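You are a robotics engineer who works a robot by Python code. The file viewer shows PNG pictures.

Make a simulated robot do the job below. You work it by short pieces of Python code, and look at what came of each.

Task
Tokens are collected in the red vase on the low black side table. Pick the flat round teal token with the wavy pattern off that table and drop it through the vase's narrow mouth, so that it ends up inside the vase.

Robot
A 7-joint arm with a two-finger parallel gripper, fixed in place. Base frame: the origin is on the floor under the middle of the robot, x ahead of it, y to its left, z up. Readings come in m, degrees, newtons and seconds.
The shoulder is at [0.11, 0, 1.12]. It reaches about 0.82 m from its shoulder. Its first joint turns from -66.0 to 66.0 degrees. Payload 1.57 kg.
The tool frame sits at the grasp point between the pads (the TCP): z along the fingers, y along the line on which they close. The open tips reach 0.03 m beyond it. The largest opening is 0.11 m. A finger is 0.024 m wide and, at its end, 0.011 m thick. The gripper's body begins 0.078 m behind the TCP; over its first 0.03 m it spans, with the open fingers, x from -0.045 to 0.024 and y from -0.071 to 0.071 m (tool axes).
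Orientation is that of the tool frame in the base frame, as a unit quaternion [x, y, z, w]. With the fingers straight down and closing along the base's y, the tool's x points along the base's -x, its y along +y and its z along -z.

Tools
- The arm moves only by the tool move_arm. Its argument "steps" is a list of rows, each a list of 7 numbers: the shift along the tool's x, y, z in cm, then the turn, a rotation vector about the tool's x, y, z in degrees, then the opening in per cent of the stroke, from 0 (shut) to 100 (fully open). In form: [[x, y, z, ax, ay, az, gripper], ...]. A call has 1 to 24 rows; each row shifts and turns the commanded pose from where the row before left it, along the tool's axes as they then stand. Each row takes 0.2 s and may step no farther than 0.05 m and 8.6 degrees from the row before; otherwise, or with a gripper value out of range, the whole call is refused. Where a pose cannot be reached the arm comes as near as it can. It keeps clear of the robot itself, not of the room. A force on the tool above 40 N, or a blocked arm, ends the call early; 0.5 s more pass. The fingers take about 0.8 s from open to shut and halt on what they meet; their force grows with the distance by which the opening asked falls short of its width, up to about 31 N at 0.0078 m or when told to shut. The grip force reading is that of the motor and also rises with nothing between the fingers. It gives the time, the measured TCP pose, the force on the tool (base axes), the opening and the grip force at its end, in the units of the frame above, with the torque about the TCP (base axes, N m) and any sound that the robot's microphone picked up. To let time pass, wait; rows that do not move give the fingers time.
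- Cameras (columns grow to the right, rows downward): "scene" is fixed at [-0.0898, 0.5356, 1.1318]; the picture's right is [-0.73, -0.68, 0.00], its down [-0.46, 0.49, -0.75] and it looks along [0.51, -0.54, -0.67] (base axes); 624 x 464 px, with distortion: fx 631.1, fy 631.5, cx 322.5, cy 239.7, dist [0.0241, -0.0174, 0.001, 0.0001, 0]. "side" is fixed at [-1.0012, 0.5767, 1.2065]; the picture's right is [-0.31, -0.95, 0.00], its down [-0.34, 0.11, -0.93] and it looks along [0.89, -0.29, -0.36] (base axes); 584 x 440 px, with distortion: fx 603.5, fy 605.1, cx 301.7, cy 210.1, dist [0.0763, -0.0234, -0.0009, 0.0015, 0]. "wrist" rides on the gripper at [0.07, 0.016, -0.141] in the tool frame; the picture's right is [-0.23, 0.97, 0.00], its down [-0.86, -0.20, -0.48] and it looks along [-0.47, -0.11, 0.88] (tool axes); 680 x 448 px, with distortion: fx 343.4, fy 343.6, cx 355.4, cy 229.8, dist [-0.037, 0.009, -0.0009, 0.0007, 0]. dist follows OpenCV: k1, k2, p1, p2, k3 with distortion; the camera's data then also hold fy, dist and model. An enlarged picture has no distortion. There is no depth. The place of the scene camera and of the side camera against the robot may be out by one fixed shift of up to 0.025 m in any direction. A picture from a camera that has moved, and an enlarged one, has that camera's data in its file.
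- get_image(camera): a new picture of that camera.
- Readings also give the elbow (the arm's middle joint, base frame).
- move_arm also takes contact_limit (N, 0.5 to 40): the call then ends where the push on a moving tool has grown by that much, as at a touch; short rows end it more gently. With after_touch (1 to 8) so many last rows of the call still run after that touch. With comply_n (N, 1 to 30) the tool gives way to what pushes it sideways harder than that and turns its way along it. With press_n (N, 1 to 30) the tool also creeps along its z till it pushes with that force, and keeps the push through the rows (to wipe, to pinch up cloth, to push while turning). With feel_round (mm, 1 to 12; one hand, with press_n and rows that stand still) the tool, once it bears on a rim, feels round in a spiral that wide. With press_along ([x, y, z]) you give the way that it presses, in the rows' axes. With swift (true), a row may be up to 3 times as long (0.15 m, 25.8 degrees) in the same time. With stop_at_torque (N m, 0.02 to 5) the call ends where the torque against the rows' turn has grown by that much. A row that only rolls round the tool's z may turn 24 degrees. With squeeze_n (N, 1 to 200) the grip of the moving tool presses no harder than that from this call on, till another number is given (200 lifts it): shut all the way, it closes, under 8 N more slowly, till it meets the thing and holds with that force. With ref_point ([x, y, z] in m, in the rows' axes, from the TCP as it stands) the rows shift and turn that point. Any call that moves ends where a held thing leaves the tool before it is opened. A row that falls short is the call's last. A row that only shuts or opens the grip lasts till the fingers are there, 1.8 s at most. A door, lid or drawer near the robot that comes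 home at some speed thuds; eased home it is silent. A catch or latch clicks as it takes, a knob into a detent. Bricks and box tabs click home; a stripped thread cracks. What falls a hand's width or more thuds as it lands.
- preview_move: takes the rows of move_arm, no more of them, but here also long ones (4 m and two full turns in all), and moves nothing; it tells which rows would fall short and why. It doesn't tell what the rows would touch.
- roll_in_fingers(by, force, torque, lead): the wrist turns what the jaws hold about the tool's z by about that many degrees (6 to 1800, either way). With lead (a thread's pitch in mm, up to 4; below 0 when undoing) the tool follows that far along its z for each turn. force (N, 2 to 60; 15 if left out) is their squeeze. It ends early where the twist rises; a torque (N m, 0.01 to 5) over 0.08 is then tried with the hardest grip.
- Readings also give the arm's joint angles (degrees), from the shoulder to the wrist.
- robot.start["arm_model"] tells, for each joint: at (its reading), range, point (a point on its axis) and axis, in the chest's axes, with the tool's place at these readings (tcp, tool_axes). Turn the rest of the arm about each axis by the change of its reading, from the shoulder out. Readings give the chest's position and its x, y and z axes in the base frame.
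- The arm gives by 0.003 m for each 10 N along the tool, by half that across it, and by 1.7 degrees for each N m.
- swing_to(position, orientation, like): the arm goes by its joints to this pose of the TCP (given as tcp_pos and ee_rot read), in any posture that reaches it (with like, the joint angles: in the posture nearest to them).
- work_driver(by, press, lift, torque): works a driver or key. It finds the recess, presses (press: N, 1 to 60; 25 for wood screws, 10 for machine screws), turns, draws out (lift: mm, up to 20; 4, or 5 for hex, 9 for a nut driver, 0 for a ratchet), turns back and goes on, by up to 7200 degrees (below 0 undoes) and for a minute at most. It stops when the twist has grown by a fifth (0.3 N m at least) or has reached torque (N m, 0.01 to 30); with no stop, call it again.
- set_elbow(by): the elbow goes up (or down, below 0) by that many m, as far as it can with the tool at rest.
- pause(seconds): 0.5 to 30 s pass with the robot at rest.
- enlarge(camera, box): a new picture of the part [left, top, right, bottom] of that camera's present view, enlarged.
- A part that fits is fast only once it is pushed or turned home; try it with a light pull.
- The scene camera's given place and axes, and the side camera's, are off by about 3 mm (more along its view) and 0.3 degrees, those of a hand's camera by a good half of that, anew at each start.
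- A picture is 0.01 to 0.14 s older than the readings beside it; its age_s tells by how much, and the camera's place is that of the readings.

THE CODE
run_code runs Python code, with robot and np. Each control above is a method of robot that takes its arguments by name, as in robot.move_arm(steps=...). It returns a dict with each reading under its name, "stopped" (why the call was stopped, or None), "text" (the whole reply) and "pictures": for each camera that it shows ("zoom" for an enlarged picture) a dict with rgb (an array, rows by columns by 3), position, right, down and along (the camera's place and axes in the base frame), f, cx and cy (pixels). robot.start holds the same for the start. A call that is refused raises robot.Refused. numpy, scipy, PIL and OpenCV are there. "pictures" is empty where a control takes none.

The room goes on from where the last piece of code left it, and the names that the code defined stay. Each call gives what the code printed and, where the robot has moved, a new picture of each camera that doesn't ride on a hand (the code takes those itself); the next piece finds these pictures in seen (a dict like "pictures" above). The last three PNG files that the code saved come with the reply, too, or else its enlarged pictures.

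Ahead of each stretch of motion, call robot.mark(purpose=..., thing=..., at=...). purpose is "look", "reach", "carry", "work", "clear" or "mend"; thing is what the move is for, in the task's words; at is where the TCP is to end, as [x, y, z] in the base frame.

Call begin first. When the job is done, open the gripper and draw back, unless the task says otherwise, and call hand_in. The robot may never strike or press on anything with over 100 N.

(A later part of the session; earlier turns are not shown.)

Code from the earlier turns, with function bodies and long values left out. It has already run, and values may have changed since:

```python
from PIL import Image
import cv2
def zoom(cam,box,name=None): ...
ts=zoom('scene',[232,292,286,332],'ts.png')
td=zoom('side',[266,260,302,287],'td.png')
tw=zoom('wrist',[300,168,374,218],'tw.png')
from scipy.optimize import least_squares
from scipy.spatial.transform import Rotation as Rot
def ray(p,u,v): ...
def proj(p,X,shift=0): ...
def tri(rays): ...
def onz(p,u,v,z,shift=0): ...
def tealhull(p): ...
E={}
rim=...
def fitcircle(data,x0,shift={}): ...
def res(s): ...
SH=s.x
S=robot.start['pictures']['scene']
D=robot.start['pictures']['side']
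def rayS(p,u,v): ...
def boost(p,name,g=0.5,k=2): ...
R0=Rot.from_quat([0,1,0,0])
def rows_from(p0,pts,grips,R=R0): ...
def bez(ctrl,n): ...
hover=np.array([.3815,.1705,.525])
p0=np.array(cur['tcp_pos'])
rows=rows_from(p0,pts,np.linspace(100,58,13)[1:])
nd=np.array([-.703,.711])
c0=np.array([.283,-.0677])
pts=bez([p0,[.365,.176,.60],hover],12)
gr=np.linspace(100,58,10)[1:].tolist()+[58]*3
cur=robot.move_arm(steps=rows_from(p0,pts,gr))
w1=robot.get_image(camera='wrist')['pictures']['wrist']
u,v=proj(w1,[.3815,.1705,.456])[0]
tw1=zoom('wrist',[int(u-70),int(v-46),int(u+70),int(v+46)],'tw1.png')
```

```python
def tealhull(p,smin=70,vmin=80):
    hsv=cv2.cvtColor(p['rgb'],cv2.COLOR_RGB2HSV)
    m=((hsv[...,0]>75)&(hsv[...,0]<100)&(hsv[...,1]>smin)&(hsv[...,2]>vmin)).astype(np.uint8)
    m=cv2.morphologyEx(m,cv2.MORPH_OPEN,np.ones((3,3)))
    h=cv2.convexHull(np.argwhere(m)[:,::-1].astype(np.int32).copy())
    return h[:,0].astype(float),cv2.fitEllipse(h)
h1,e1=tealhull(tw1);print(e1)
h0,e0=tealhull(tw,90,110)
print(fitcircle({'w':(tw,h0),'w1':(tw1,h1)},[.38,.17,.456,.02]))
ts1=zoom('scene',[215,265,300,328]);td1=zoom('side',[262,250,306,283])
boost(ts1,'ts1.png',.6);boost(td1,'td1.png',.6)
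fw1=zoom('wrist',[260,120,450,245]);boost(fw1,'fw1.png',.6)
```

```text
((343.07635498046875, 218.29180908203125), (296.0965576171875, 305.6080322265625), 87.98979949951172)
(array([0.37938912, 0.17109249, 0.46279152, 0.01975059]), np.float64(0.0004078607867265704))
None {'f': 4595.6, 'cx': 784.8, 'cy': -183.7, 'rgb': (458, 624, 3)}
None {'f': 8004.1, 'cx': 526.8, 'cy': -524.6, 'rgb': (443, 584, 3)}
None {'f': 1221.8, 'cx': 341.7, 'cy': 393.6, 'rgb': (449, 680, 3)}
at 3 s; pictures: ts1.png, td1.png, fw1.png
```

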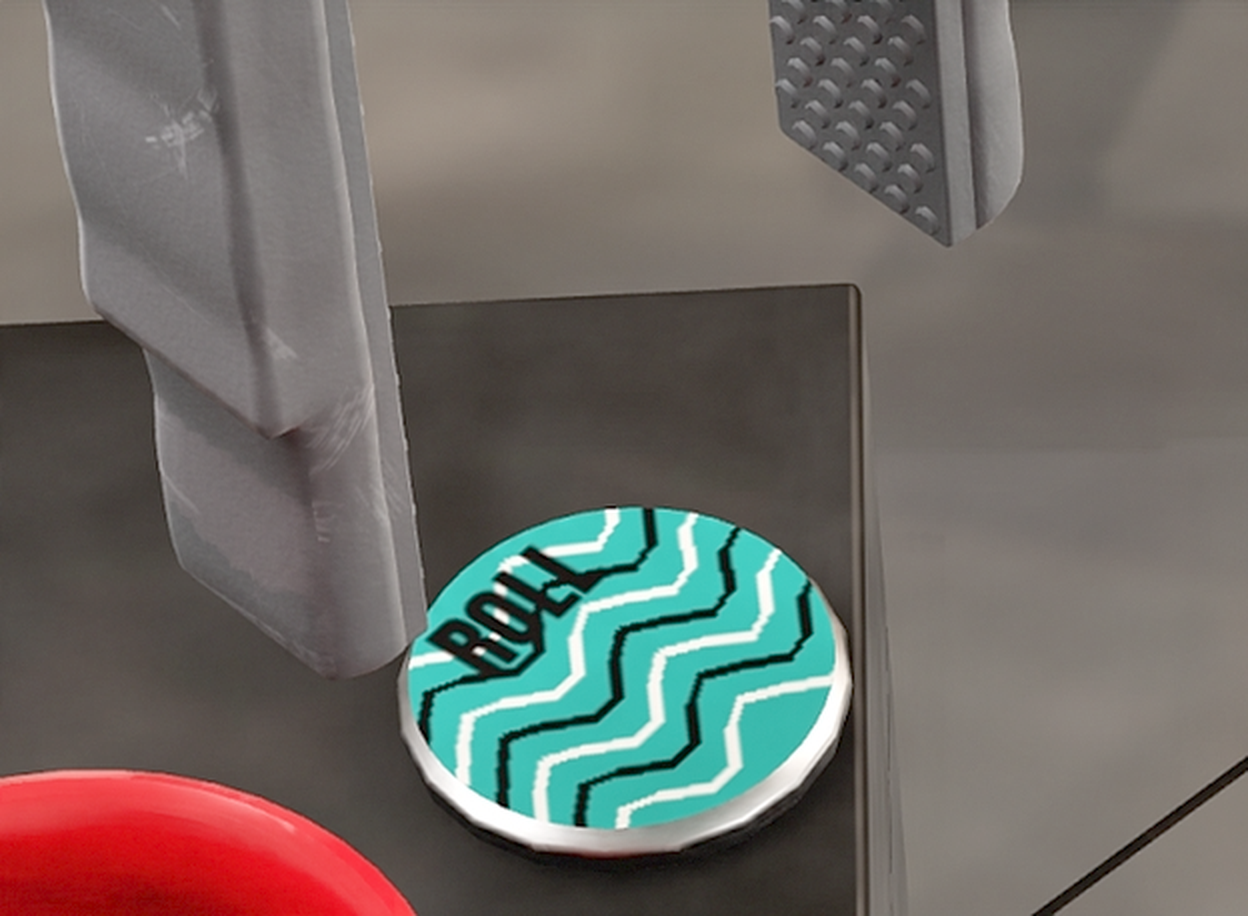

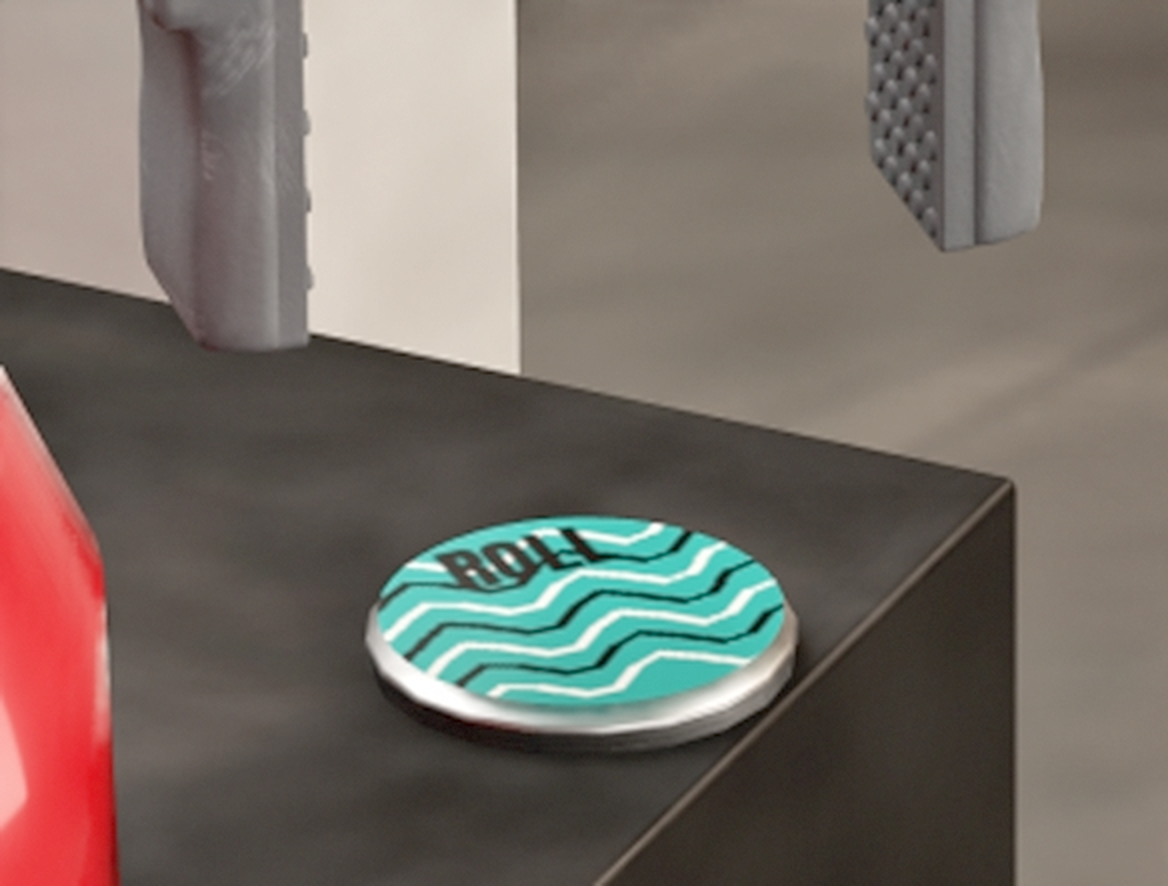

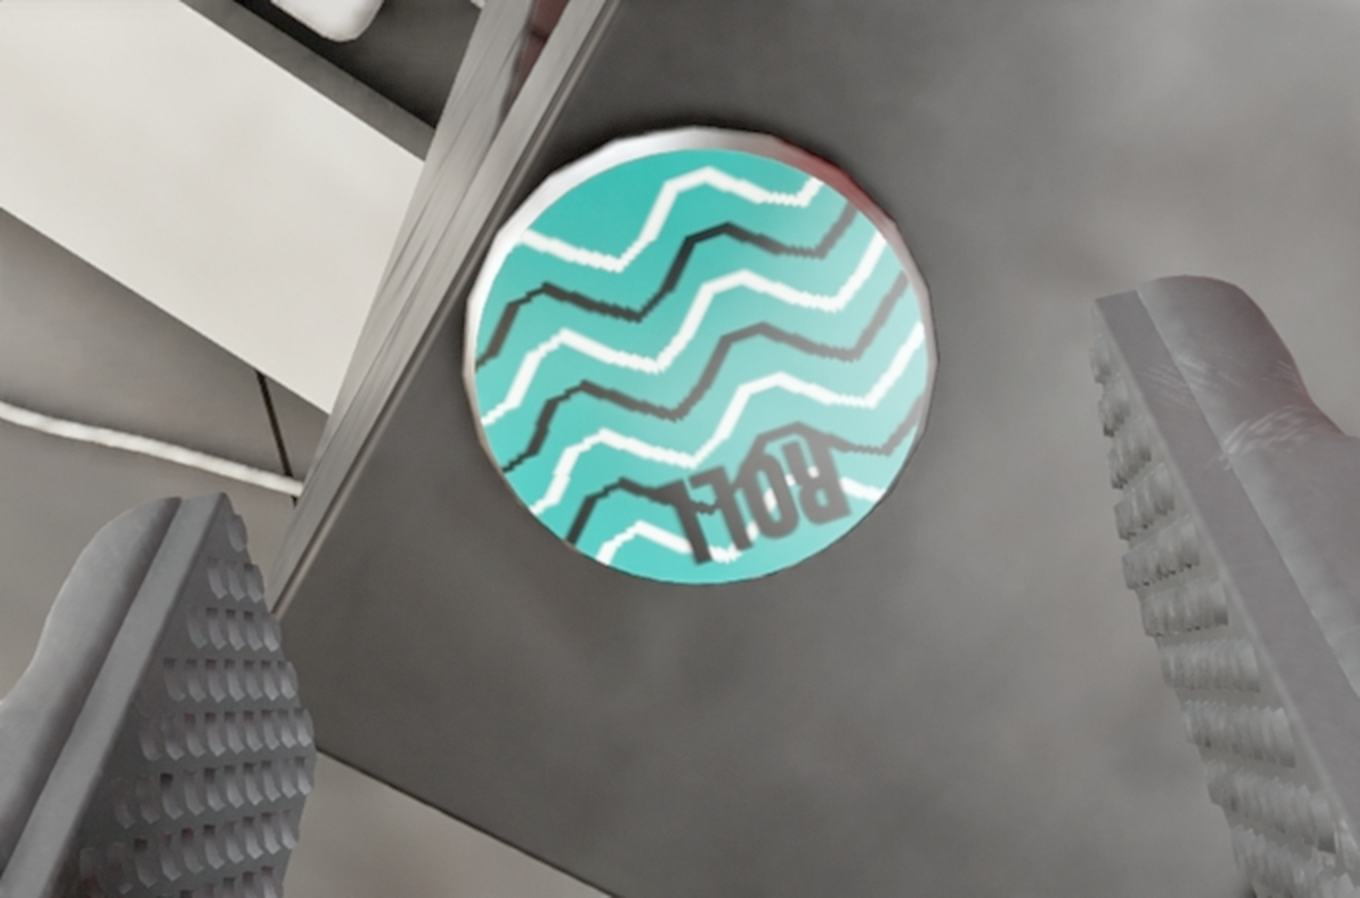

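```python
T1=np.array(cur['tcp_pos']);R1=Rot.from_quat(cur['ee_rot']);hw=cur['grip_width']/2
# (cam, pic, base x sign, y sign, px at 2x)
ob=[('s',ts1,-1,-1,(949,246)),('s',ts1,1,-1,(781,130)),('s',ts1,-1,1,(427,627)),
('d',td1,-1,-1,(944,251)),('d',td1,1,-1,(873,162)),('d',td1,-1,1,(309,345)),
('w',fw1,-1,-1,(224,492)),('w',fw1,-1,1,(1095,299))]
tk={'s':(ts,E['s'][0]),'d':(td,E['d'][0]),'w':(tw1,h1)}
prior={'s':SH,'d':SH,'w':np.zeros(3)}
def res(x,full=False):
    sh={k:x[3*i:3*i+3] for i,k in enumerate('sdw')};a,b=x[9:11];c=x[11:15];r=[]
    for k,p,sx,sy,uv in ob:
        X=T1+R1.apply([-sx*a,sy*(hw+b),.03]);o,d=ray(p,*(np.array(uv)/2-.25))
        r+=list(np.cross(X-o-sh[k],d)/.0002)
    for k,(p,pp) in tk.items():
        for u,v in pp:
            X=onz(p,u,v,c[2],sh[k]);r.append((np.hypot(*(X[:2]-c[:2]))-c[3])/.0004)
    for k in 'sdw': r+=list((sh[k]-prior[k])/(.002 if k=='w' else .005))
    return np.array(r)
s=least_squares(res,np.r_[SH,SH,0,0,0,.012,0,.38,.171,.457,.02],x_scale=.001)
np.set_printoptions(suppress=True,precision=4)
print(s.x[:9].reshape(3,3),s.x[9:11],s.x[11:],np.round(s.fun[:24],1))
LS={k:s.x[3*i:3*i+3] for i,k in enumerate('sdw')};TOK=s.x[11:]
def rL(k,p,u,v):
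    o,d=ray(p,u,v);return o+LS[k],d
print('corner',tri([rL('s',ts1,853/2,286/2),rL('d',td1,1011/2,481/2)]))
print('rim',fitcircle(rim,[.3,.25,.58,.03],LS),fitcircle({k:rim[k] for k in 'sd'},[.3,.25,.58,.03],LS))
```

```text
[[ 0.0025  0.0047 -0.0158]
 [ 0.0049  0.0029 -0.0212]
 [ 0.001   0.0018  0.0014]] [0.0115 0.0007] [0.3833 0.1722 0.4543 0.0205] [-0.7 -1.5  0.5 -0.1 -0.9  0.6 -0.7 -1.   0.  -0.2 -0.4 -0.1  0.6  2.1
 -0.2 -0.3  0.6 -1.   0.1  0.8 -0.2  1.3  0.9  0.5]
corner (array([0.408 , 0.1188, 0.4489]), [array([-0.    ,  0.0001, -0.    ]), array([ 0.    , -0.0001,  0.    ])])
rim (array([0.3147, 0.2869, 0.5527, 0.0321]), np.float64(0.0006830382792226764)) (array([0.3136, 0.287 , 0.5533, 0.032 ]), np.float64(0.0004719089140551333))
at 3 s; pictures: none, as the robot has not moved
```

```python
robot.mark(purpose='reach',thing='teal token',at=[.383,.172,.4807])
p=np.array(cur['tcp_pos'])
pts=[[.3828,.1718,.51],[.383,.172,.495],[.383,.172,.486],[.383,.172,.4828],[.383,.172,.4807]]
cur=robot.move_arm(steps=rows_from(p,pts,[58]*5),contact_limit=4)
print(cur['text'])
ts2=zoom('scene',[220,275,300,335]);td2=zoom('side',[262,254,306,287])
boost(ts2,'ts2.png',.6);boost(td2,'td2.png',.6)
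fw2=zoom('wrist',[260,130,450,255]);boost(fw2,'fw2.png',.6)
```

```text
t: 5.1
tcp_pos: [0.3824, 0.1709, 0.4814]
ee_rot: [-0.001, 1.0, 0.0, 0.0]
contact_force: [0.3, 0.8, 0.1]
torque: [0.01, -0.02, -0.02]
grip_width: 0.0642
finger_force: 0.1
joint angles: [-44.5, 115.1, -10.7, 58.1, 56.9, 11.6, -7.3]
elbow: [0.3196, 0.2018, 0.9542]
joints allow a turn about the tool's z of: [190.0, -290.0]
chest position: [0.11, -0.0006, 1.1199]
chest axes: [[1.0, 0.0, 0.0], [0.0, 1.0, 0.0], [0.0, 0.0, 1.0]]
None {'f': 4831.1, 'cx': 790.0, 'cy': -270.0, 'rgb': (458, 624, 3)}
None {'f': 8004.1, 'cx': 526.8, 'cy': -577.3, 'rgb': (443, 584, 3)}
None {'f': 1222.3, 'cx': 341.6, 'cy': 357.9, 'rgb': (449, 680, 3)}
at 5 s; pictures: scene, side, ts2.png, td2.png, fw2.png
```

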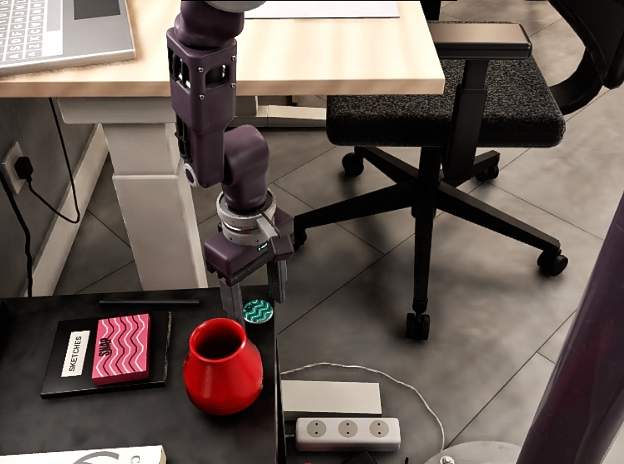

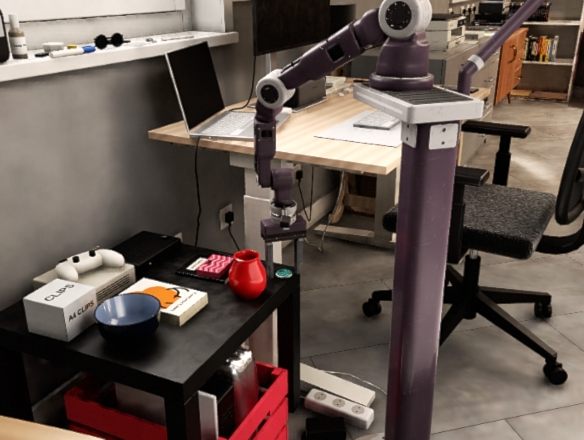

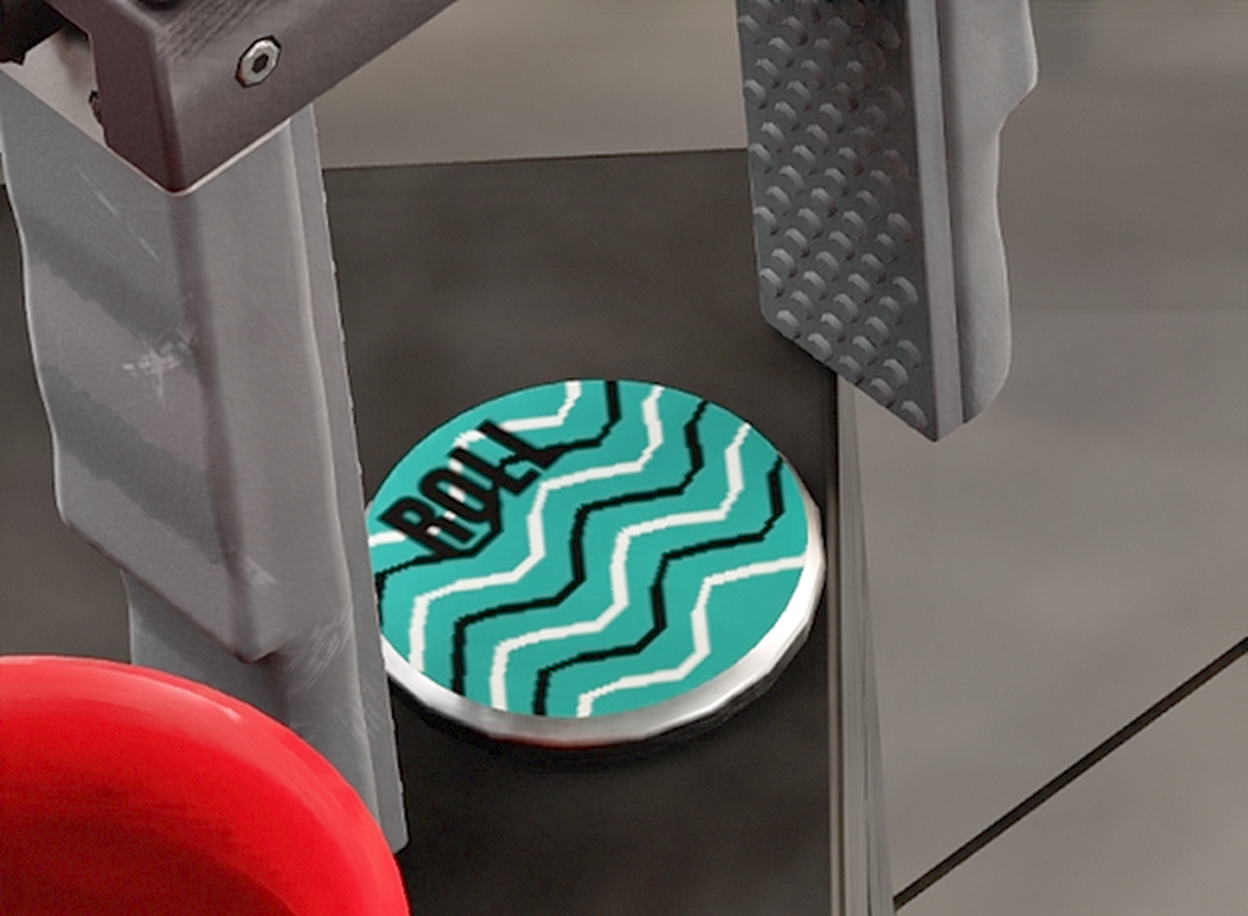

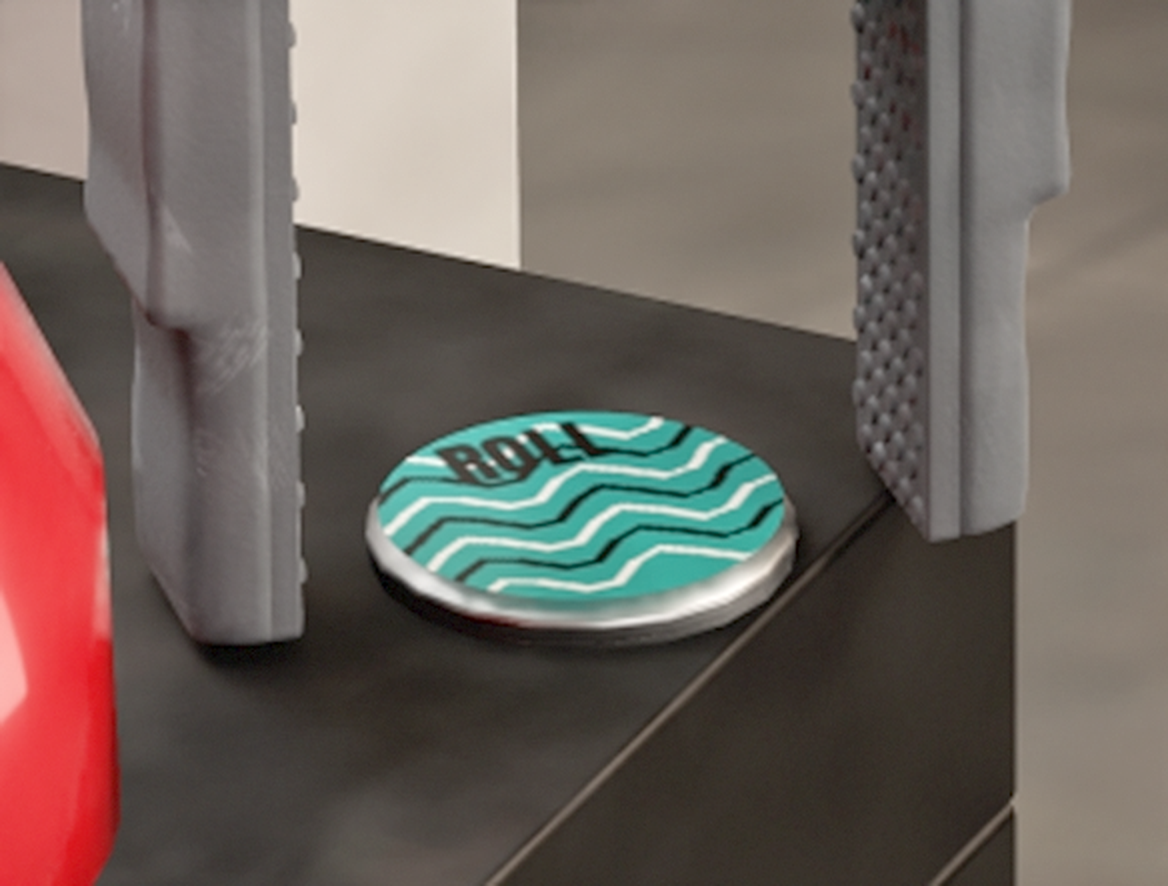

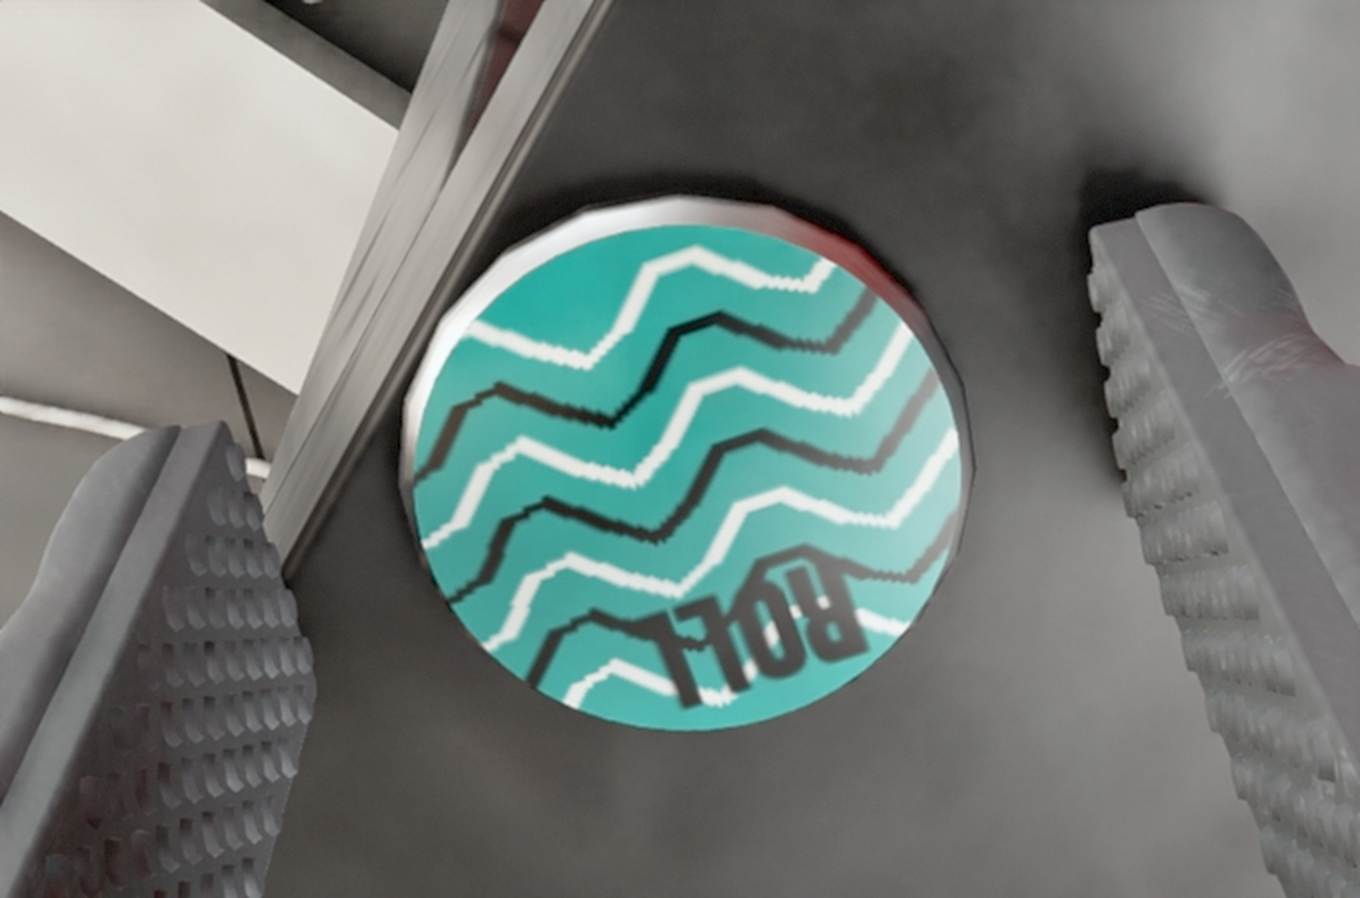

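```python
T1=np.array(cur['tcp_pos']);R1=Rot.from_quat(cur['ee_rot']);hw=cur['grip_width']/2
ob=[('s',ts2,-1,-1,(936,441)),('s',ts2,1,-1,(764,316)),('s',ts2,-1,1,(408,842)),
('d',td2,-1,-1,(931,541)),('d',td2,1,-1,(861,449)),('d',td2,-1,1,(302,636)),
('w',fw2,-1,-1,(224,421)),('w',fw2,-1,1,(1092,228))]
h2,e2=tealhull(fw2,50,80);print(e2)
tk={'s':(ts,E['s'][0]),'d':(td,E['d'][0]),'w':(fw2,h2)}
s=least_squares(res,np.r_[SH,SH,0,0,0,.012,0,.38,.171,.457,.02],x_scale=.001)
print(s.x[:9].reshape(3,3),s.x[9:11],s.x[11:],np.round(s.fun[:24],1))
LS={k:s.x[3*i:3*i+3] for i,k in enumerate('sdw')};TOK=s.x[11:]
print('token top rel. tips',TOK[:3]-(T1-[0,0,.03]))
print('corner',tri([rL('s',ts1,853/2,286/2),rL('d',td1,1011/2,481/2)]))
print('rim',fitcircle(rim,[.3,.25,.58,.03],LS),fitcircle({k:rim[k] for k in 'sd'},[.3,.25,.58,.03],LS))
```

```text
((343.37060546875, 238.24107360839844), (253.2718505859375, 273.92401123046875), 89.75016784667969)
[[ 0.0015  0.0039 -0.0145]
 [ 0.0063  0.0011 -0.0217]
 [-0.0007  0.0013  0.0028]] [0.0115 0.0007] [0.3828 0.171  0.4548 0.0205] [-0.6 -0.8  0.  -0.5 -1.4  0.5 -0.4  0.2 -0.4  0.1 -0.3  0.4  1.   2.9
  0.2 -0.3 -0.7 -0.2 -0.4  0.9 -0.4  0.7 -0.1  0.2]
token top rel. tips [0.0004 0.0001 0.0034]
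corner (array([0.4075, 0.1176, 0.4494]), [array([-0.    ,  0.0001, -0.0001]), array([ 0.    , -0.0001,  0.0001])])
rim (array([0.3134, 0.2861, 0.5537, 0.0322]), np.float64(0.0006551776389737876)) (array([0.3132, 0.2857, 0.5537, 0.0321]), np.float64(0.0004802939953703085))
at 5 s; pictures: none, as the robot has not moved
```

```python
robot.mark(purpose='reach',thing='teal token',at=[.3826,.171,.4804])
cur=robot.move_arm(steps=[[-.02,0,.1,0,0,0,48],[0,0,0,0,0,0,0]],squeeze_n=14)
print(cur['text'])
td3=zoom('side',[262,254,306,287]);boost(td3,'td3.png',.6,1)
fw3=zoom('wrist',[260,130,450,255]);boost(fw3,'fw3.png',.6,1)
```

```text
t: 6.9
tcp_pos: [0.3824, 0.1699, 0.4803]
ee_rot: [0.0, 1.0, 0.0, 0.0]
contact_force: [0.1, -0.3, -0.1]
torque: [-0.02, 0.01, 0.02]
grip_width: 0.0421
finger_force: 12.2
joint angles: [-44.6, 115.2, -10.7, 58.0, 56.8, 11.7, -7.1]
elbow: [0.3229, 0.2017, 0.955]
joints allow a turn about the tool's z of: [190.0, -290.0]
chest position: [0.11, -0.0006, 1.1199]
chest axes: [[1.0, 0.0, 0.0], [0.0, 1.0, 0.0], [0.0, 0.0, 1.0]]
None {'f': 8004.1, 'cx': 526.8, 'cy': -577.3, 'rgb': (443, 584, 3)}
None {'f': 1222.3, 'cx': 341.6, 'cy': 357.9, 'rgb': (449, 680, 3)}
at 7 s; pictures: scene, side, td3.png, fw3.png
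```

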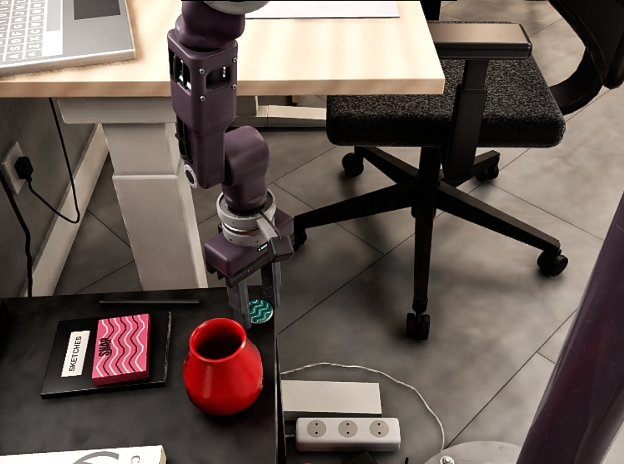

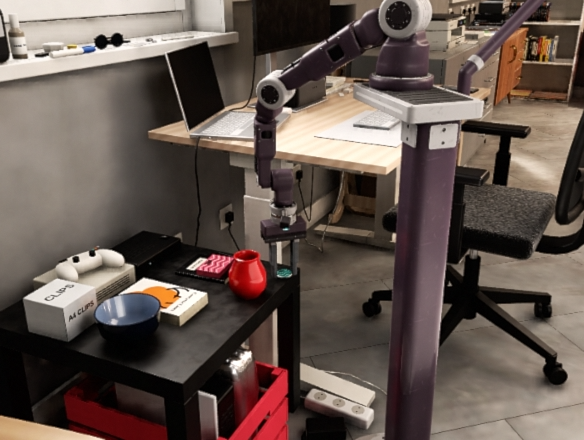

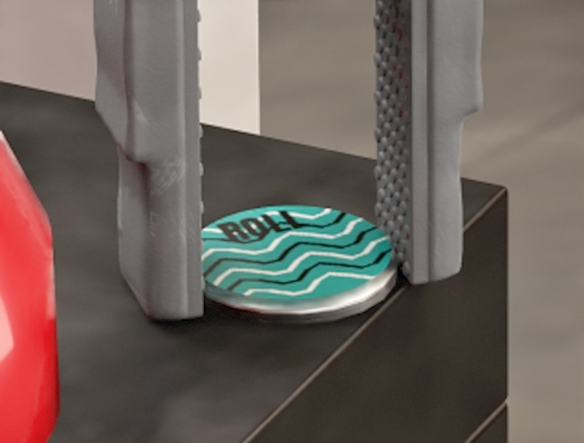

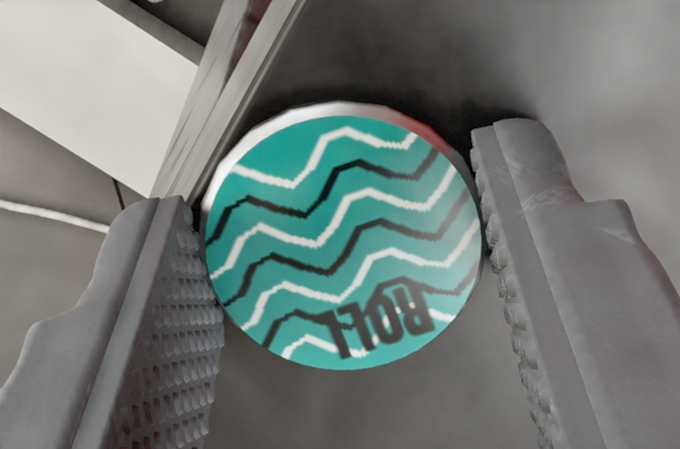

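```python
p=np.array(cur['tcp_pos']);over=np.array([.3132,.286,.602])
pts=bez([p,[.382,.170,.61],[.345,.232,.63],over],14)
for q in pts: print(np.round(q,3),'tips',round(q[2]-.03,3),'finger-axis',round(np.hypot(*(q[:2]+[-.012,.032]-over[:2])),3))
robot.mark(purpose='carry',thing='teal token',at=[.3132,.286,.587])
cur=robot.move_arm(steps=rows_from(p,pts,[0]*len(pts)))
print(cur['text'])
vs4=zoom('scene',[172,292,262,368]);vd4=zoom('side',[222,232,272,270])
boost(vs4,'vs4.png',.7);boost(vd4,'vd4.png',.7)
fw4=zoom('wrist',[255,112,455,250]);boost(fw4,'fw4.png',.7)
```

```text
[0.382 0.17  0.484] tips 0.454 finger-axis 0.102
[0.382 0.17  0.493] tips 0.463 finger-axis 0.101
[0.382 0.171 0.507] tips 0.477 finger-axis 0.101
[0.38  0.173 0.525] tips 0.495 finger-axis 0.098
[0.378 0.177 0.546] tips 0.516 finger-axis 0.093
[0.374 0.184 0.568] tips 0.538 finger-axis 0.085
[0.367 0.196 0.588] tips 0.558 finger-axis 0.072
[0.357 0.212 0.603] tips 0.573 finger-axis 0.053
[0.346 0.23  0.611] tips 0.581 finger-axis 0.032
[0.335 0.248 0.613] tips 0.583 finger-axis 0.012
[0.326 0.264 0.611] tips 0.581 finger-axis 0.01
[0.319 0.276 0.607] tips 0.577 finger-axis 0.023
[0.315 0.283 0.603] tips 0.573 finger-axis 0.031
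[0.313 0.286 0.602] tips 0.572 finger-axis 0.034
t: 10.1
tcp_pos: [0.3139, 0.2864, 0.6016]
ee_rot: [0.0, 1.0, 0.0, 0.0]
contact_force: [-0.4, 1.0, -0.2]
torque: [0.01, -0.01, -0.05]
grip_width: 0.0421
finger_force: 12.1
joint angles: [-63.9, 92.6, -5.5, 82.5, 48.8, 7.4, 15.5]
elbow: [0.2599, 0.2978, 1.0787]
joints allow a turn about the tool's z of: [160.0, -260.0]
chest position: [0.11, -0.0006, 1.1199]
chest axes: [[1.0, 0.0, 0.0], [0.0, 1.0, 0.0], [0.0, 0.0, 1.0]]
None {'f': 3816.3, 'cx': 948.6, 'cy': -315.6, 'rgb': (458, 624, 3)}
None {'f': 7061.7, 'cx': 931.6, 'cy': -255.7, 'rgb': (443, 584, 3)}
None {'f': 1111.2, 'cx': 341.4, 'cy': 383.3, 'rgb': (449, 680, 3)}
at 10 s; pictures: scene, side, vs4.png, vd4.png, fw4.png
```

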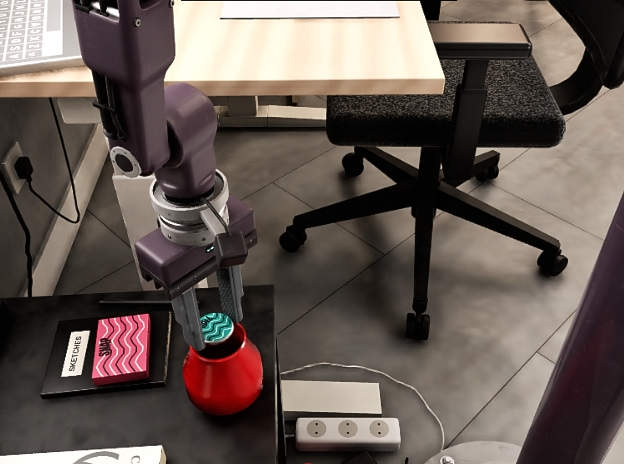

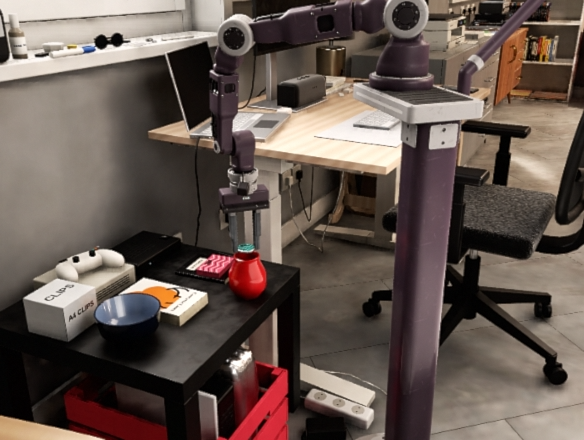

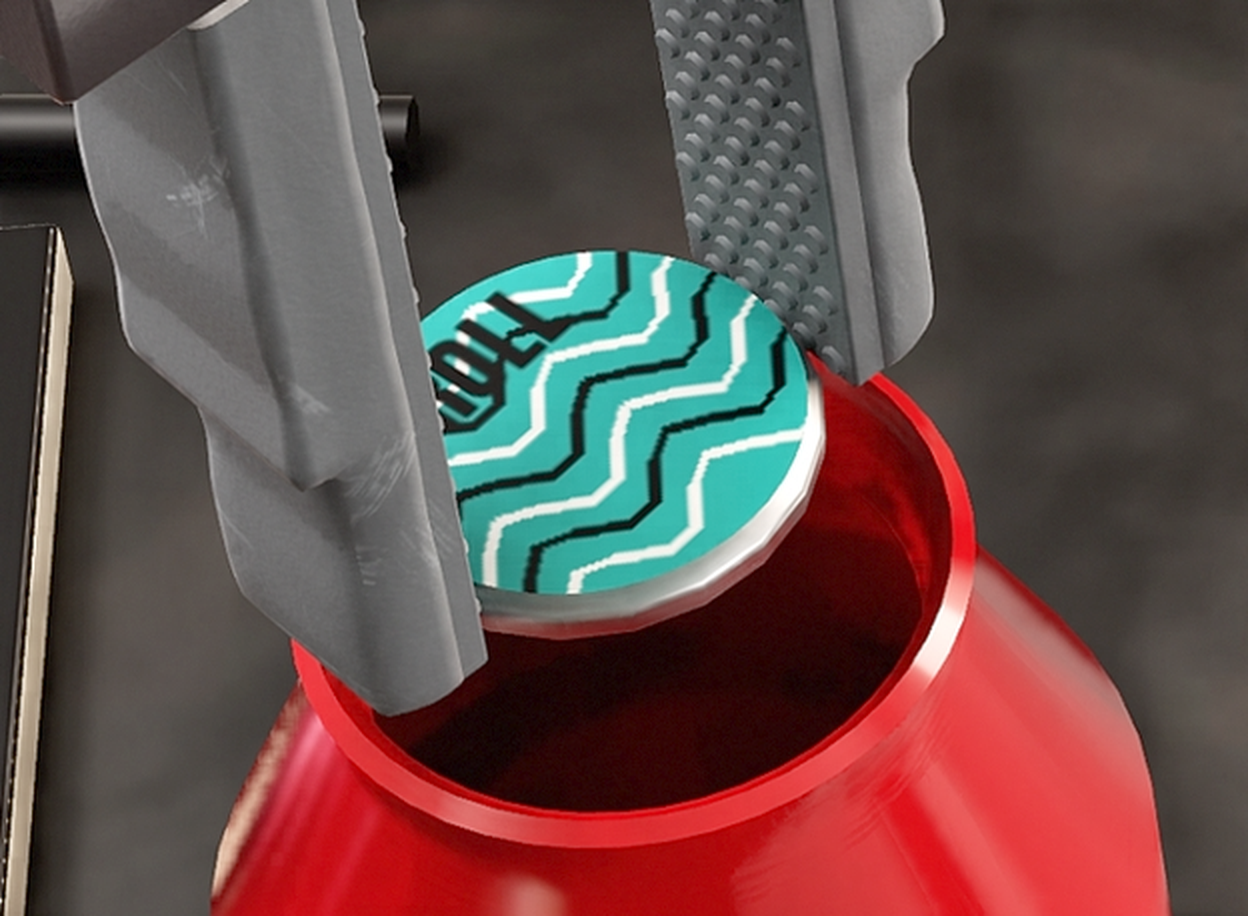

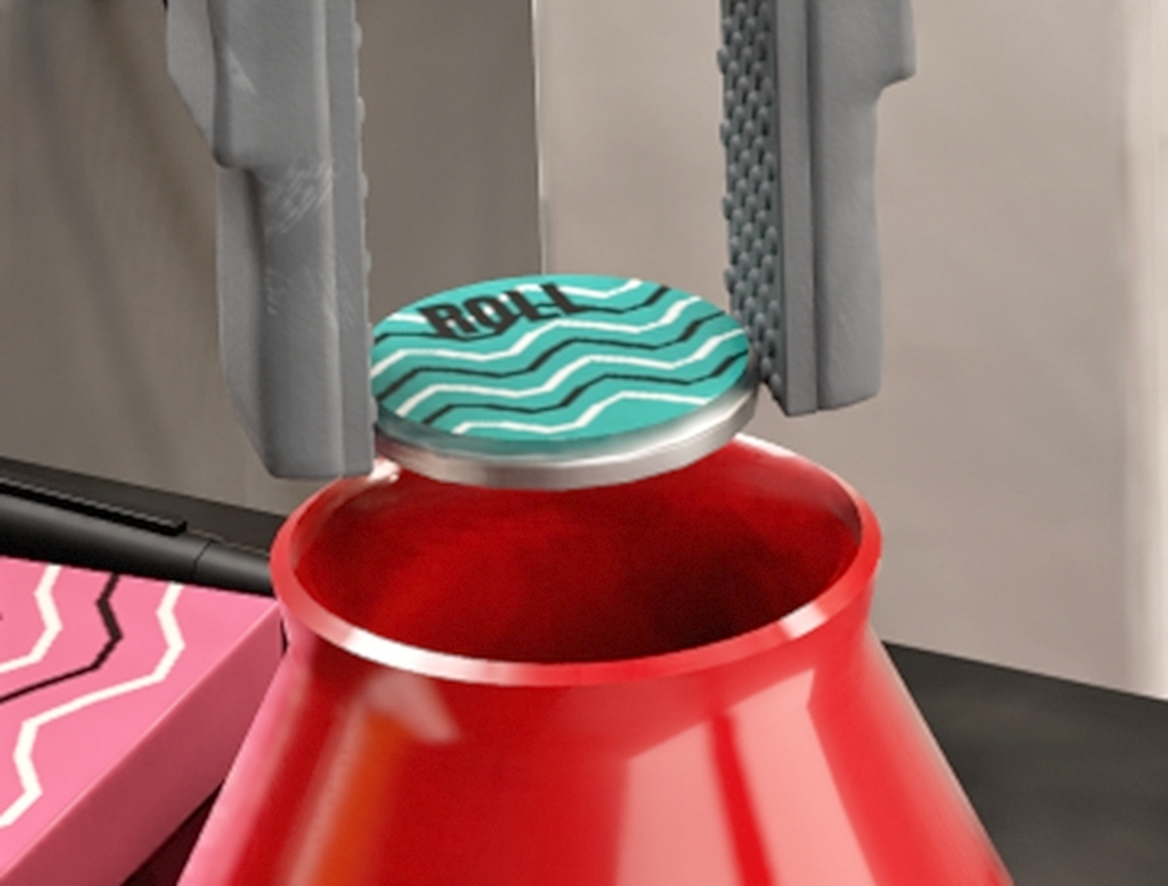

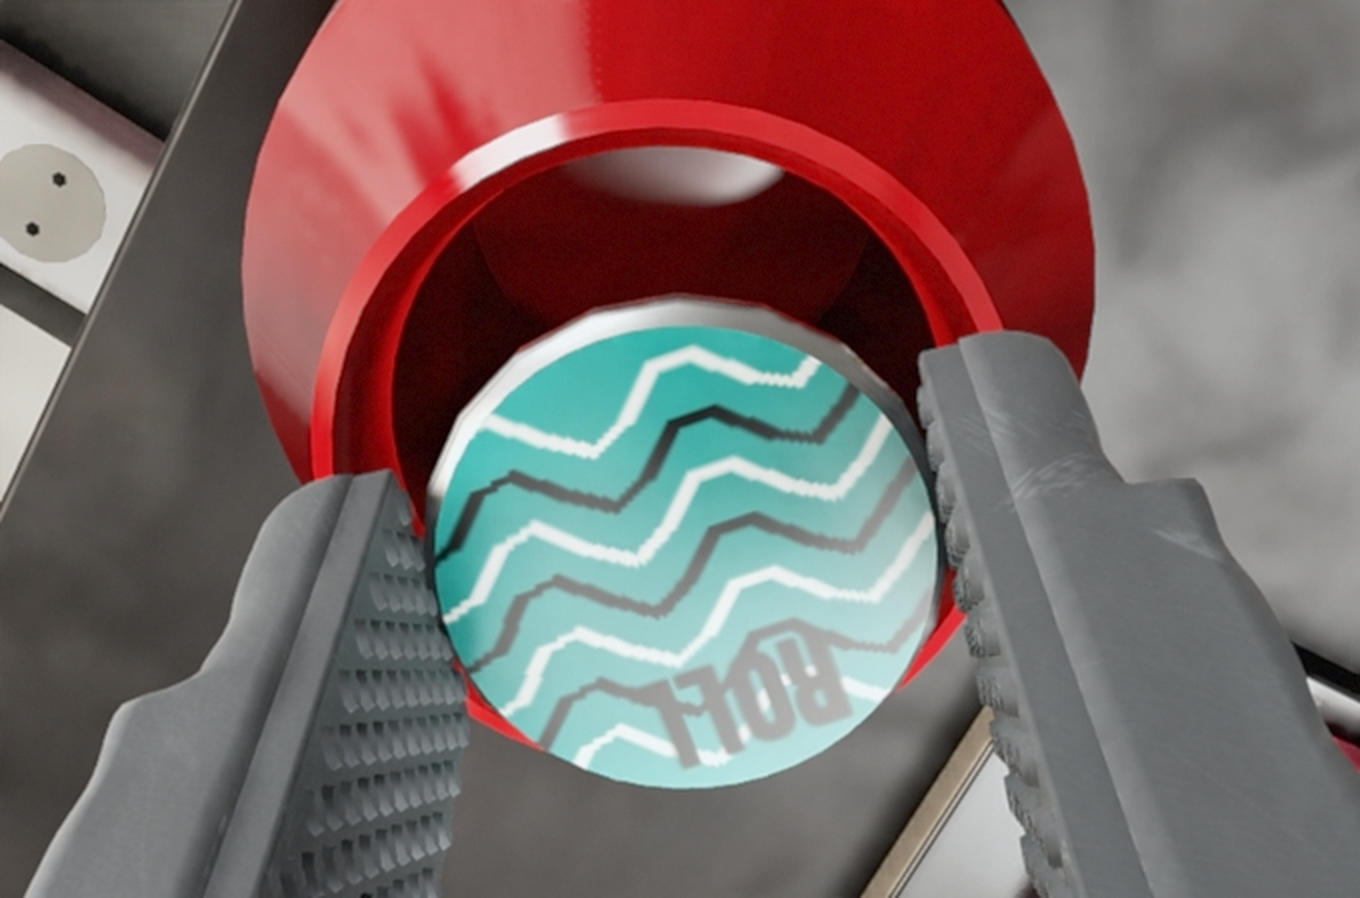

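```python
H=lambda L:[(u/2-.25,v/2-.25) for u,v in L]
tk4={'s':(vs4,H([(425,318),(500,272),(610,250),(700,266),(770,308),(808,395),(780,480),(700,555),(570,594),(480,583)])),
'd':(vd4,H([(374,335),(440,293),(560,274),(660,285),(730,318),(749,355),(715,400),(640,430),(550,440),(450,428),(385,393)])),
'w':(fw4,H([(435,570),(460,460),(540,368),(685,325),(820,362),(905,445),(937,560),(900,680),(810,760),(685,789),(560,760),(470,680)]))}
rim4={'s':rim['s'],'d':rim['d'],'w':(fw4,H([(311,450),(322,350),(375,240),(460,160),(560,113),(660,98),(780,117),(880,172),(960,255),(1002,328),(965,620),(903,688),(535,748),(470,715)]))}
def res4(x):
    sh={k:x[3*i:3*i+3] for i,k in enumerate('sdw')};r=[]
    for data,c in ((tk4,x[9:13]),(rim4,x[13:17])):
        for k,(p,pp) in data.items():
            for u,v in pp:
                X=onz(p,u,v,c[2],sh[k]);r.append((np.hypot(*(X[:2]-c[:2]))-c[3])/.0003)
    for k in 'sdw': r+=list((sh[k]-LS[k])/(.0003 if k=='w' else .003))
    return np.array(r)
s=least_squares(res4,np.r_[LS['s'],LS['d'],LS['w'],.314,.286,.576,.02,.313,.286,.554,.032],x_scale=.001)
print(s.x[9:13],s.x[13:],np.std(s.fun));off=s.x[13:16]-s.x[9:12];print('rim - token top',off)
print(robot.preview_move(steps=[[-off[0]*100,off[1]*100,1.5,0,0,0,0],[0,0,-3,0,0,0,55],[0,-3,-8,0,0,0,100]])['text'])
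```

```text
[0.3134 0.2881 0.5787 0.0204] [0.3118 0.2867 0.557  0.0319] 1.1824221429755417
rim - token top [-0.0017 -0.0014 -0.0217]
every row is in reach
at 10 s; pictures: scene, side
```

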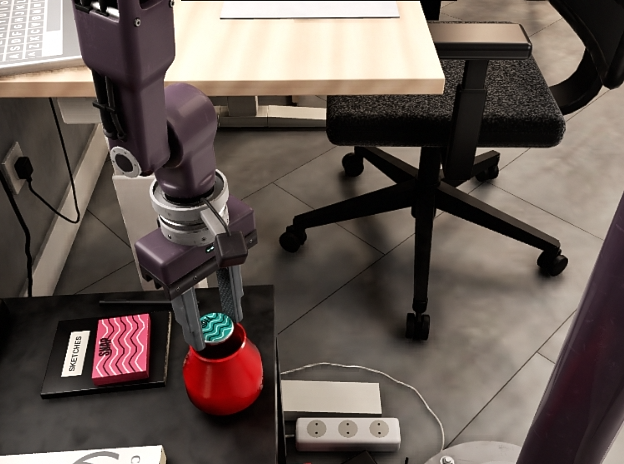

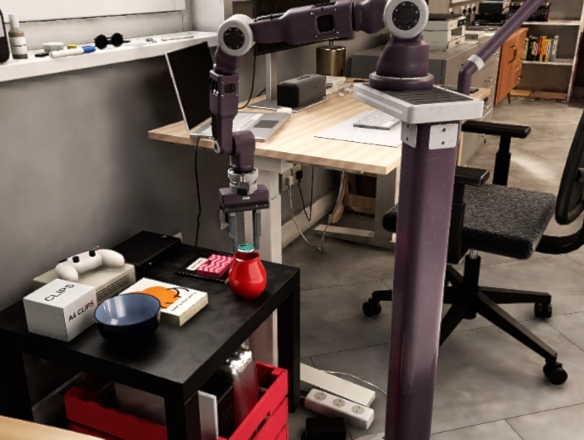

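```python
p=np.array(cur['tcp_pos']);goal=p+[off[0],off[1],-.0145]
robot.mark(purpose='carry',thing='teal token',at=[float(v) for v in np.round(goal,4)])
pts=[p+[off[0]*.6,off[1]*.6,-.006],p+[off[0],off[1],-.012],goal]
cur=robot.move_arm(steps=rows_from(p,pts,[0]*3),contact_limit=4)
print(cur['text'])
vs5=zoom('scene',[172,292,262,368]);vd5=zoom('side',[222,232,272,270])
boost(vs5,'vs5.png',.7,1);boost(vd5,'vd5.png',.7,1)
fw5=zoom('wrist',[255,112,455,250]);boost(fw5,'fw5.png',.7,1)
```

```text
t: 11.3
tcp_pos: [0.3113, 0.285, 0.587]
ee_rot: [0.0, 1.0, 0.0, 0.0]
contact_force: [0.0, -0.9, 0.2]
torque: [-0.01, -0.01, 0.03]
grip_width: 0.0421
finger_force: 12.0
joint angles: [-63.8, 95.0, -5.3, 80.3, 48.8, 7.0, 15.7]
elbow: [0.2566, 0.2975, 1.0668]
joints allow a turn about the tool's z of: [160.0, -260.0]
chest position: [0.11, -0.0006, 1.1199]
chest axes: [[1.0, 0.0, 0.0], [0.0, 1.0, 0.0], [0.0, 0.0, 1.0]]
None {'f': 3816.3, 'cx': 948.6, 'cy': -315.6, 'rgb': (458, 624, 3)}
None {'f': 7061.7, 'cx': 931.6, 'cy': -255.7, 'rgb': (443, 584, 3)}
None {'f': 1111.2, 'cx': 341.4, 'cy': 383.3, 'rgb': (449, 680, 3)}
at 11 s; pictures: scene, side, vs5.png, vd5.png, fw5.png
```

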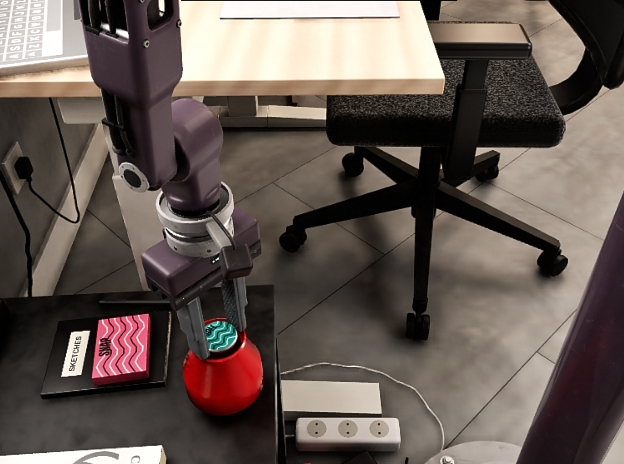

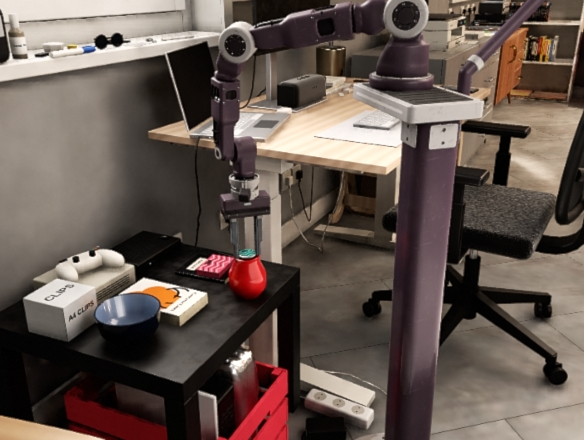

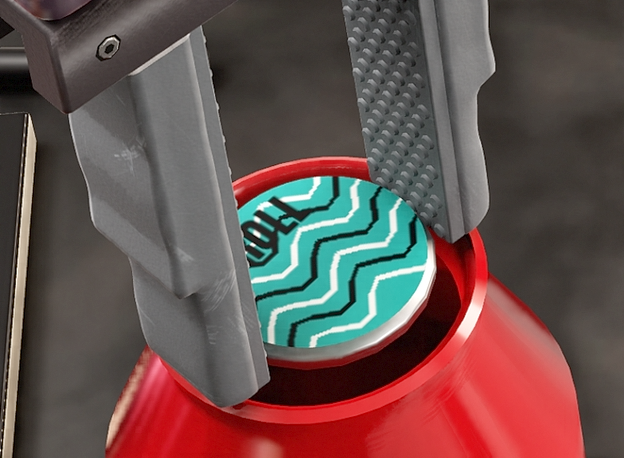

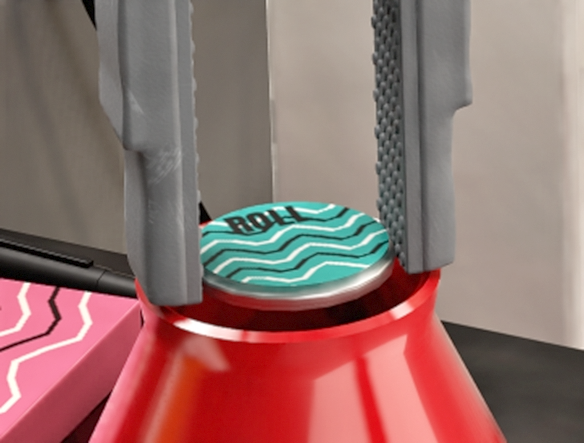

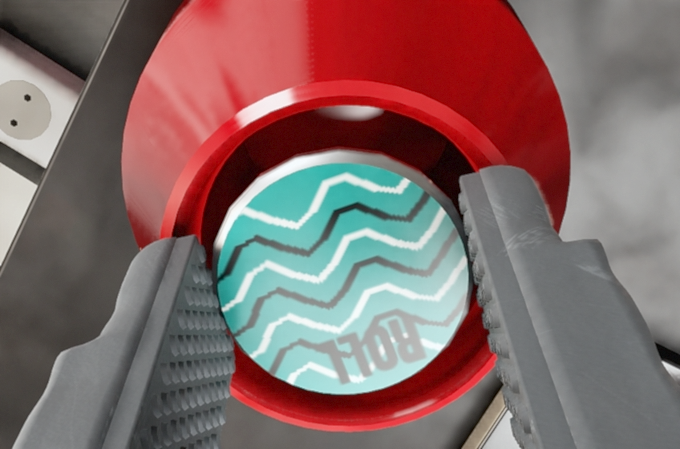

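```python
robot.mark(purpose='clear',thing='teal token',at=[float(v) for v in cur['tcp_pos']])
cur=robot.move_arm(steps=[[0,0,0,0,0,0,50]])
print(cur['text'])
fw6=zoom('wrist',[255,112,455,250]);boost(fw6,'fw6.png',.6,1)
```

```text
t: 12.2
tcp_pos: [0.3113, 0.285, 0.587]
ee_rot: [0.0, 1.0, 0.0, 0.0]
contact_force: [0.5, -0.4, 0.6]
mean force: [-0.3, 0.18, 0.03]
torque: [0.01, -0.04, 0.0]
grip_width: 0.0554
finger_force: 0.0
joint angles: [-63.8, 95.0, -5.3, 80.3, 48.8, 7.0, 15.7]
elbow: [0.2566, 0.2975, 1.0668]
joints allow a turn about the tool's z of: [160.0, -260.0]
chest position: [0.11, -0.0006, 1.1199]
chest axes: [[1.0, 0.0, 0.0], [0.0, 1.0, 0.0], [0.0, 0.0, 1.0]]
heard: thud
None {'f': 1111.2, 'cx': 341.4, 'cy': 383.3, 'rgb': (449, 680, 3)}
at 13 s; pictures: scene, side, fw6.png
```

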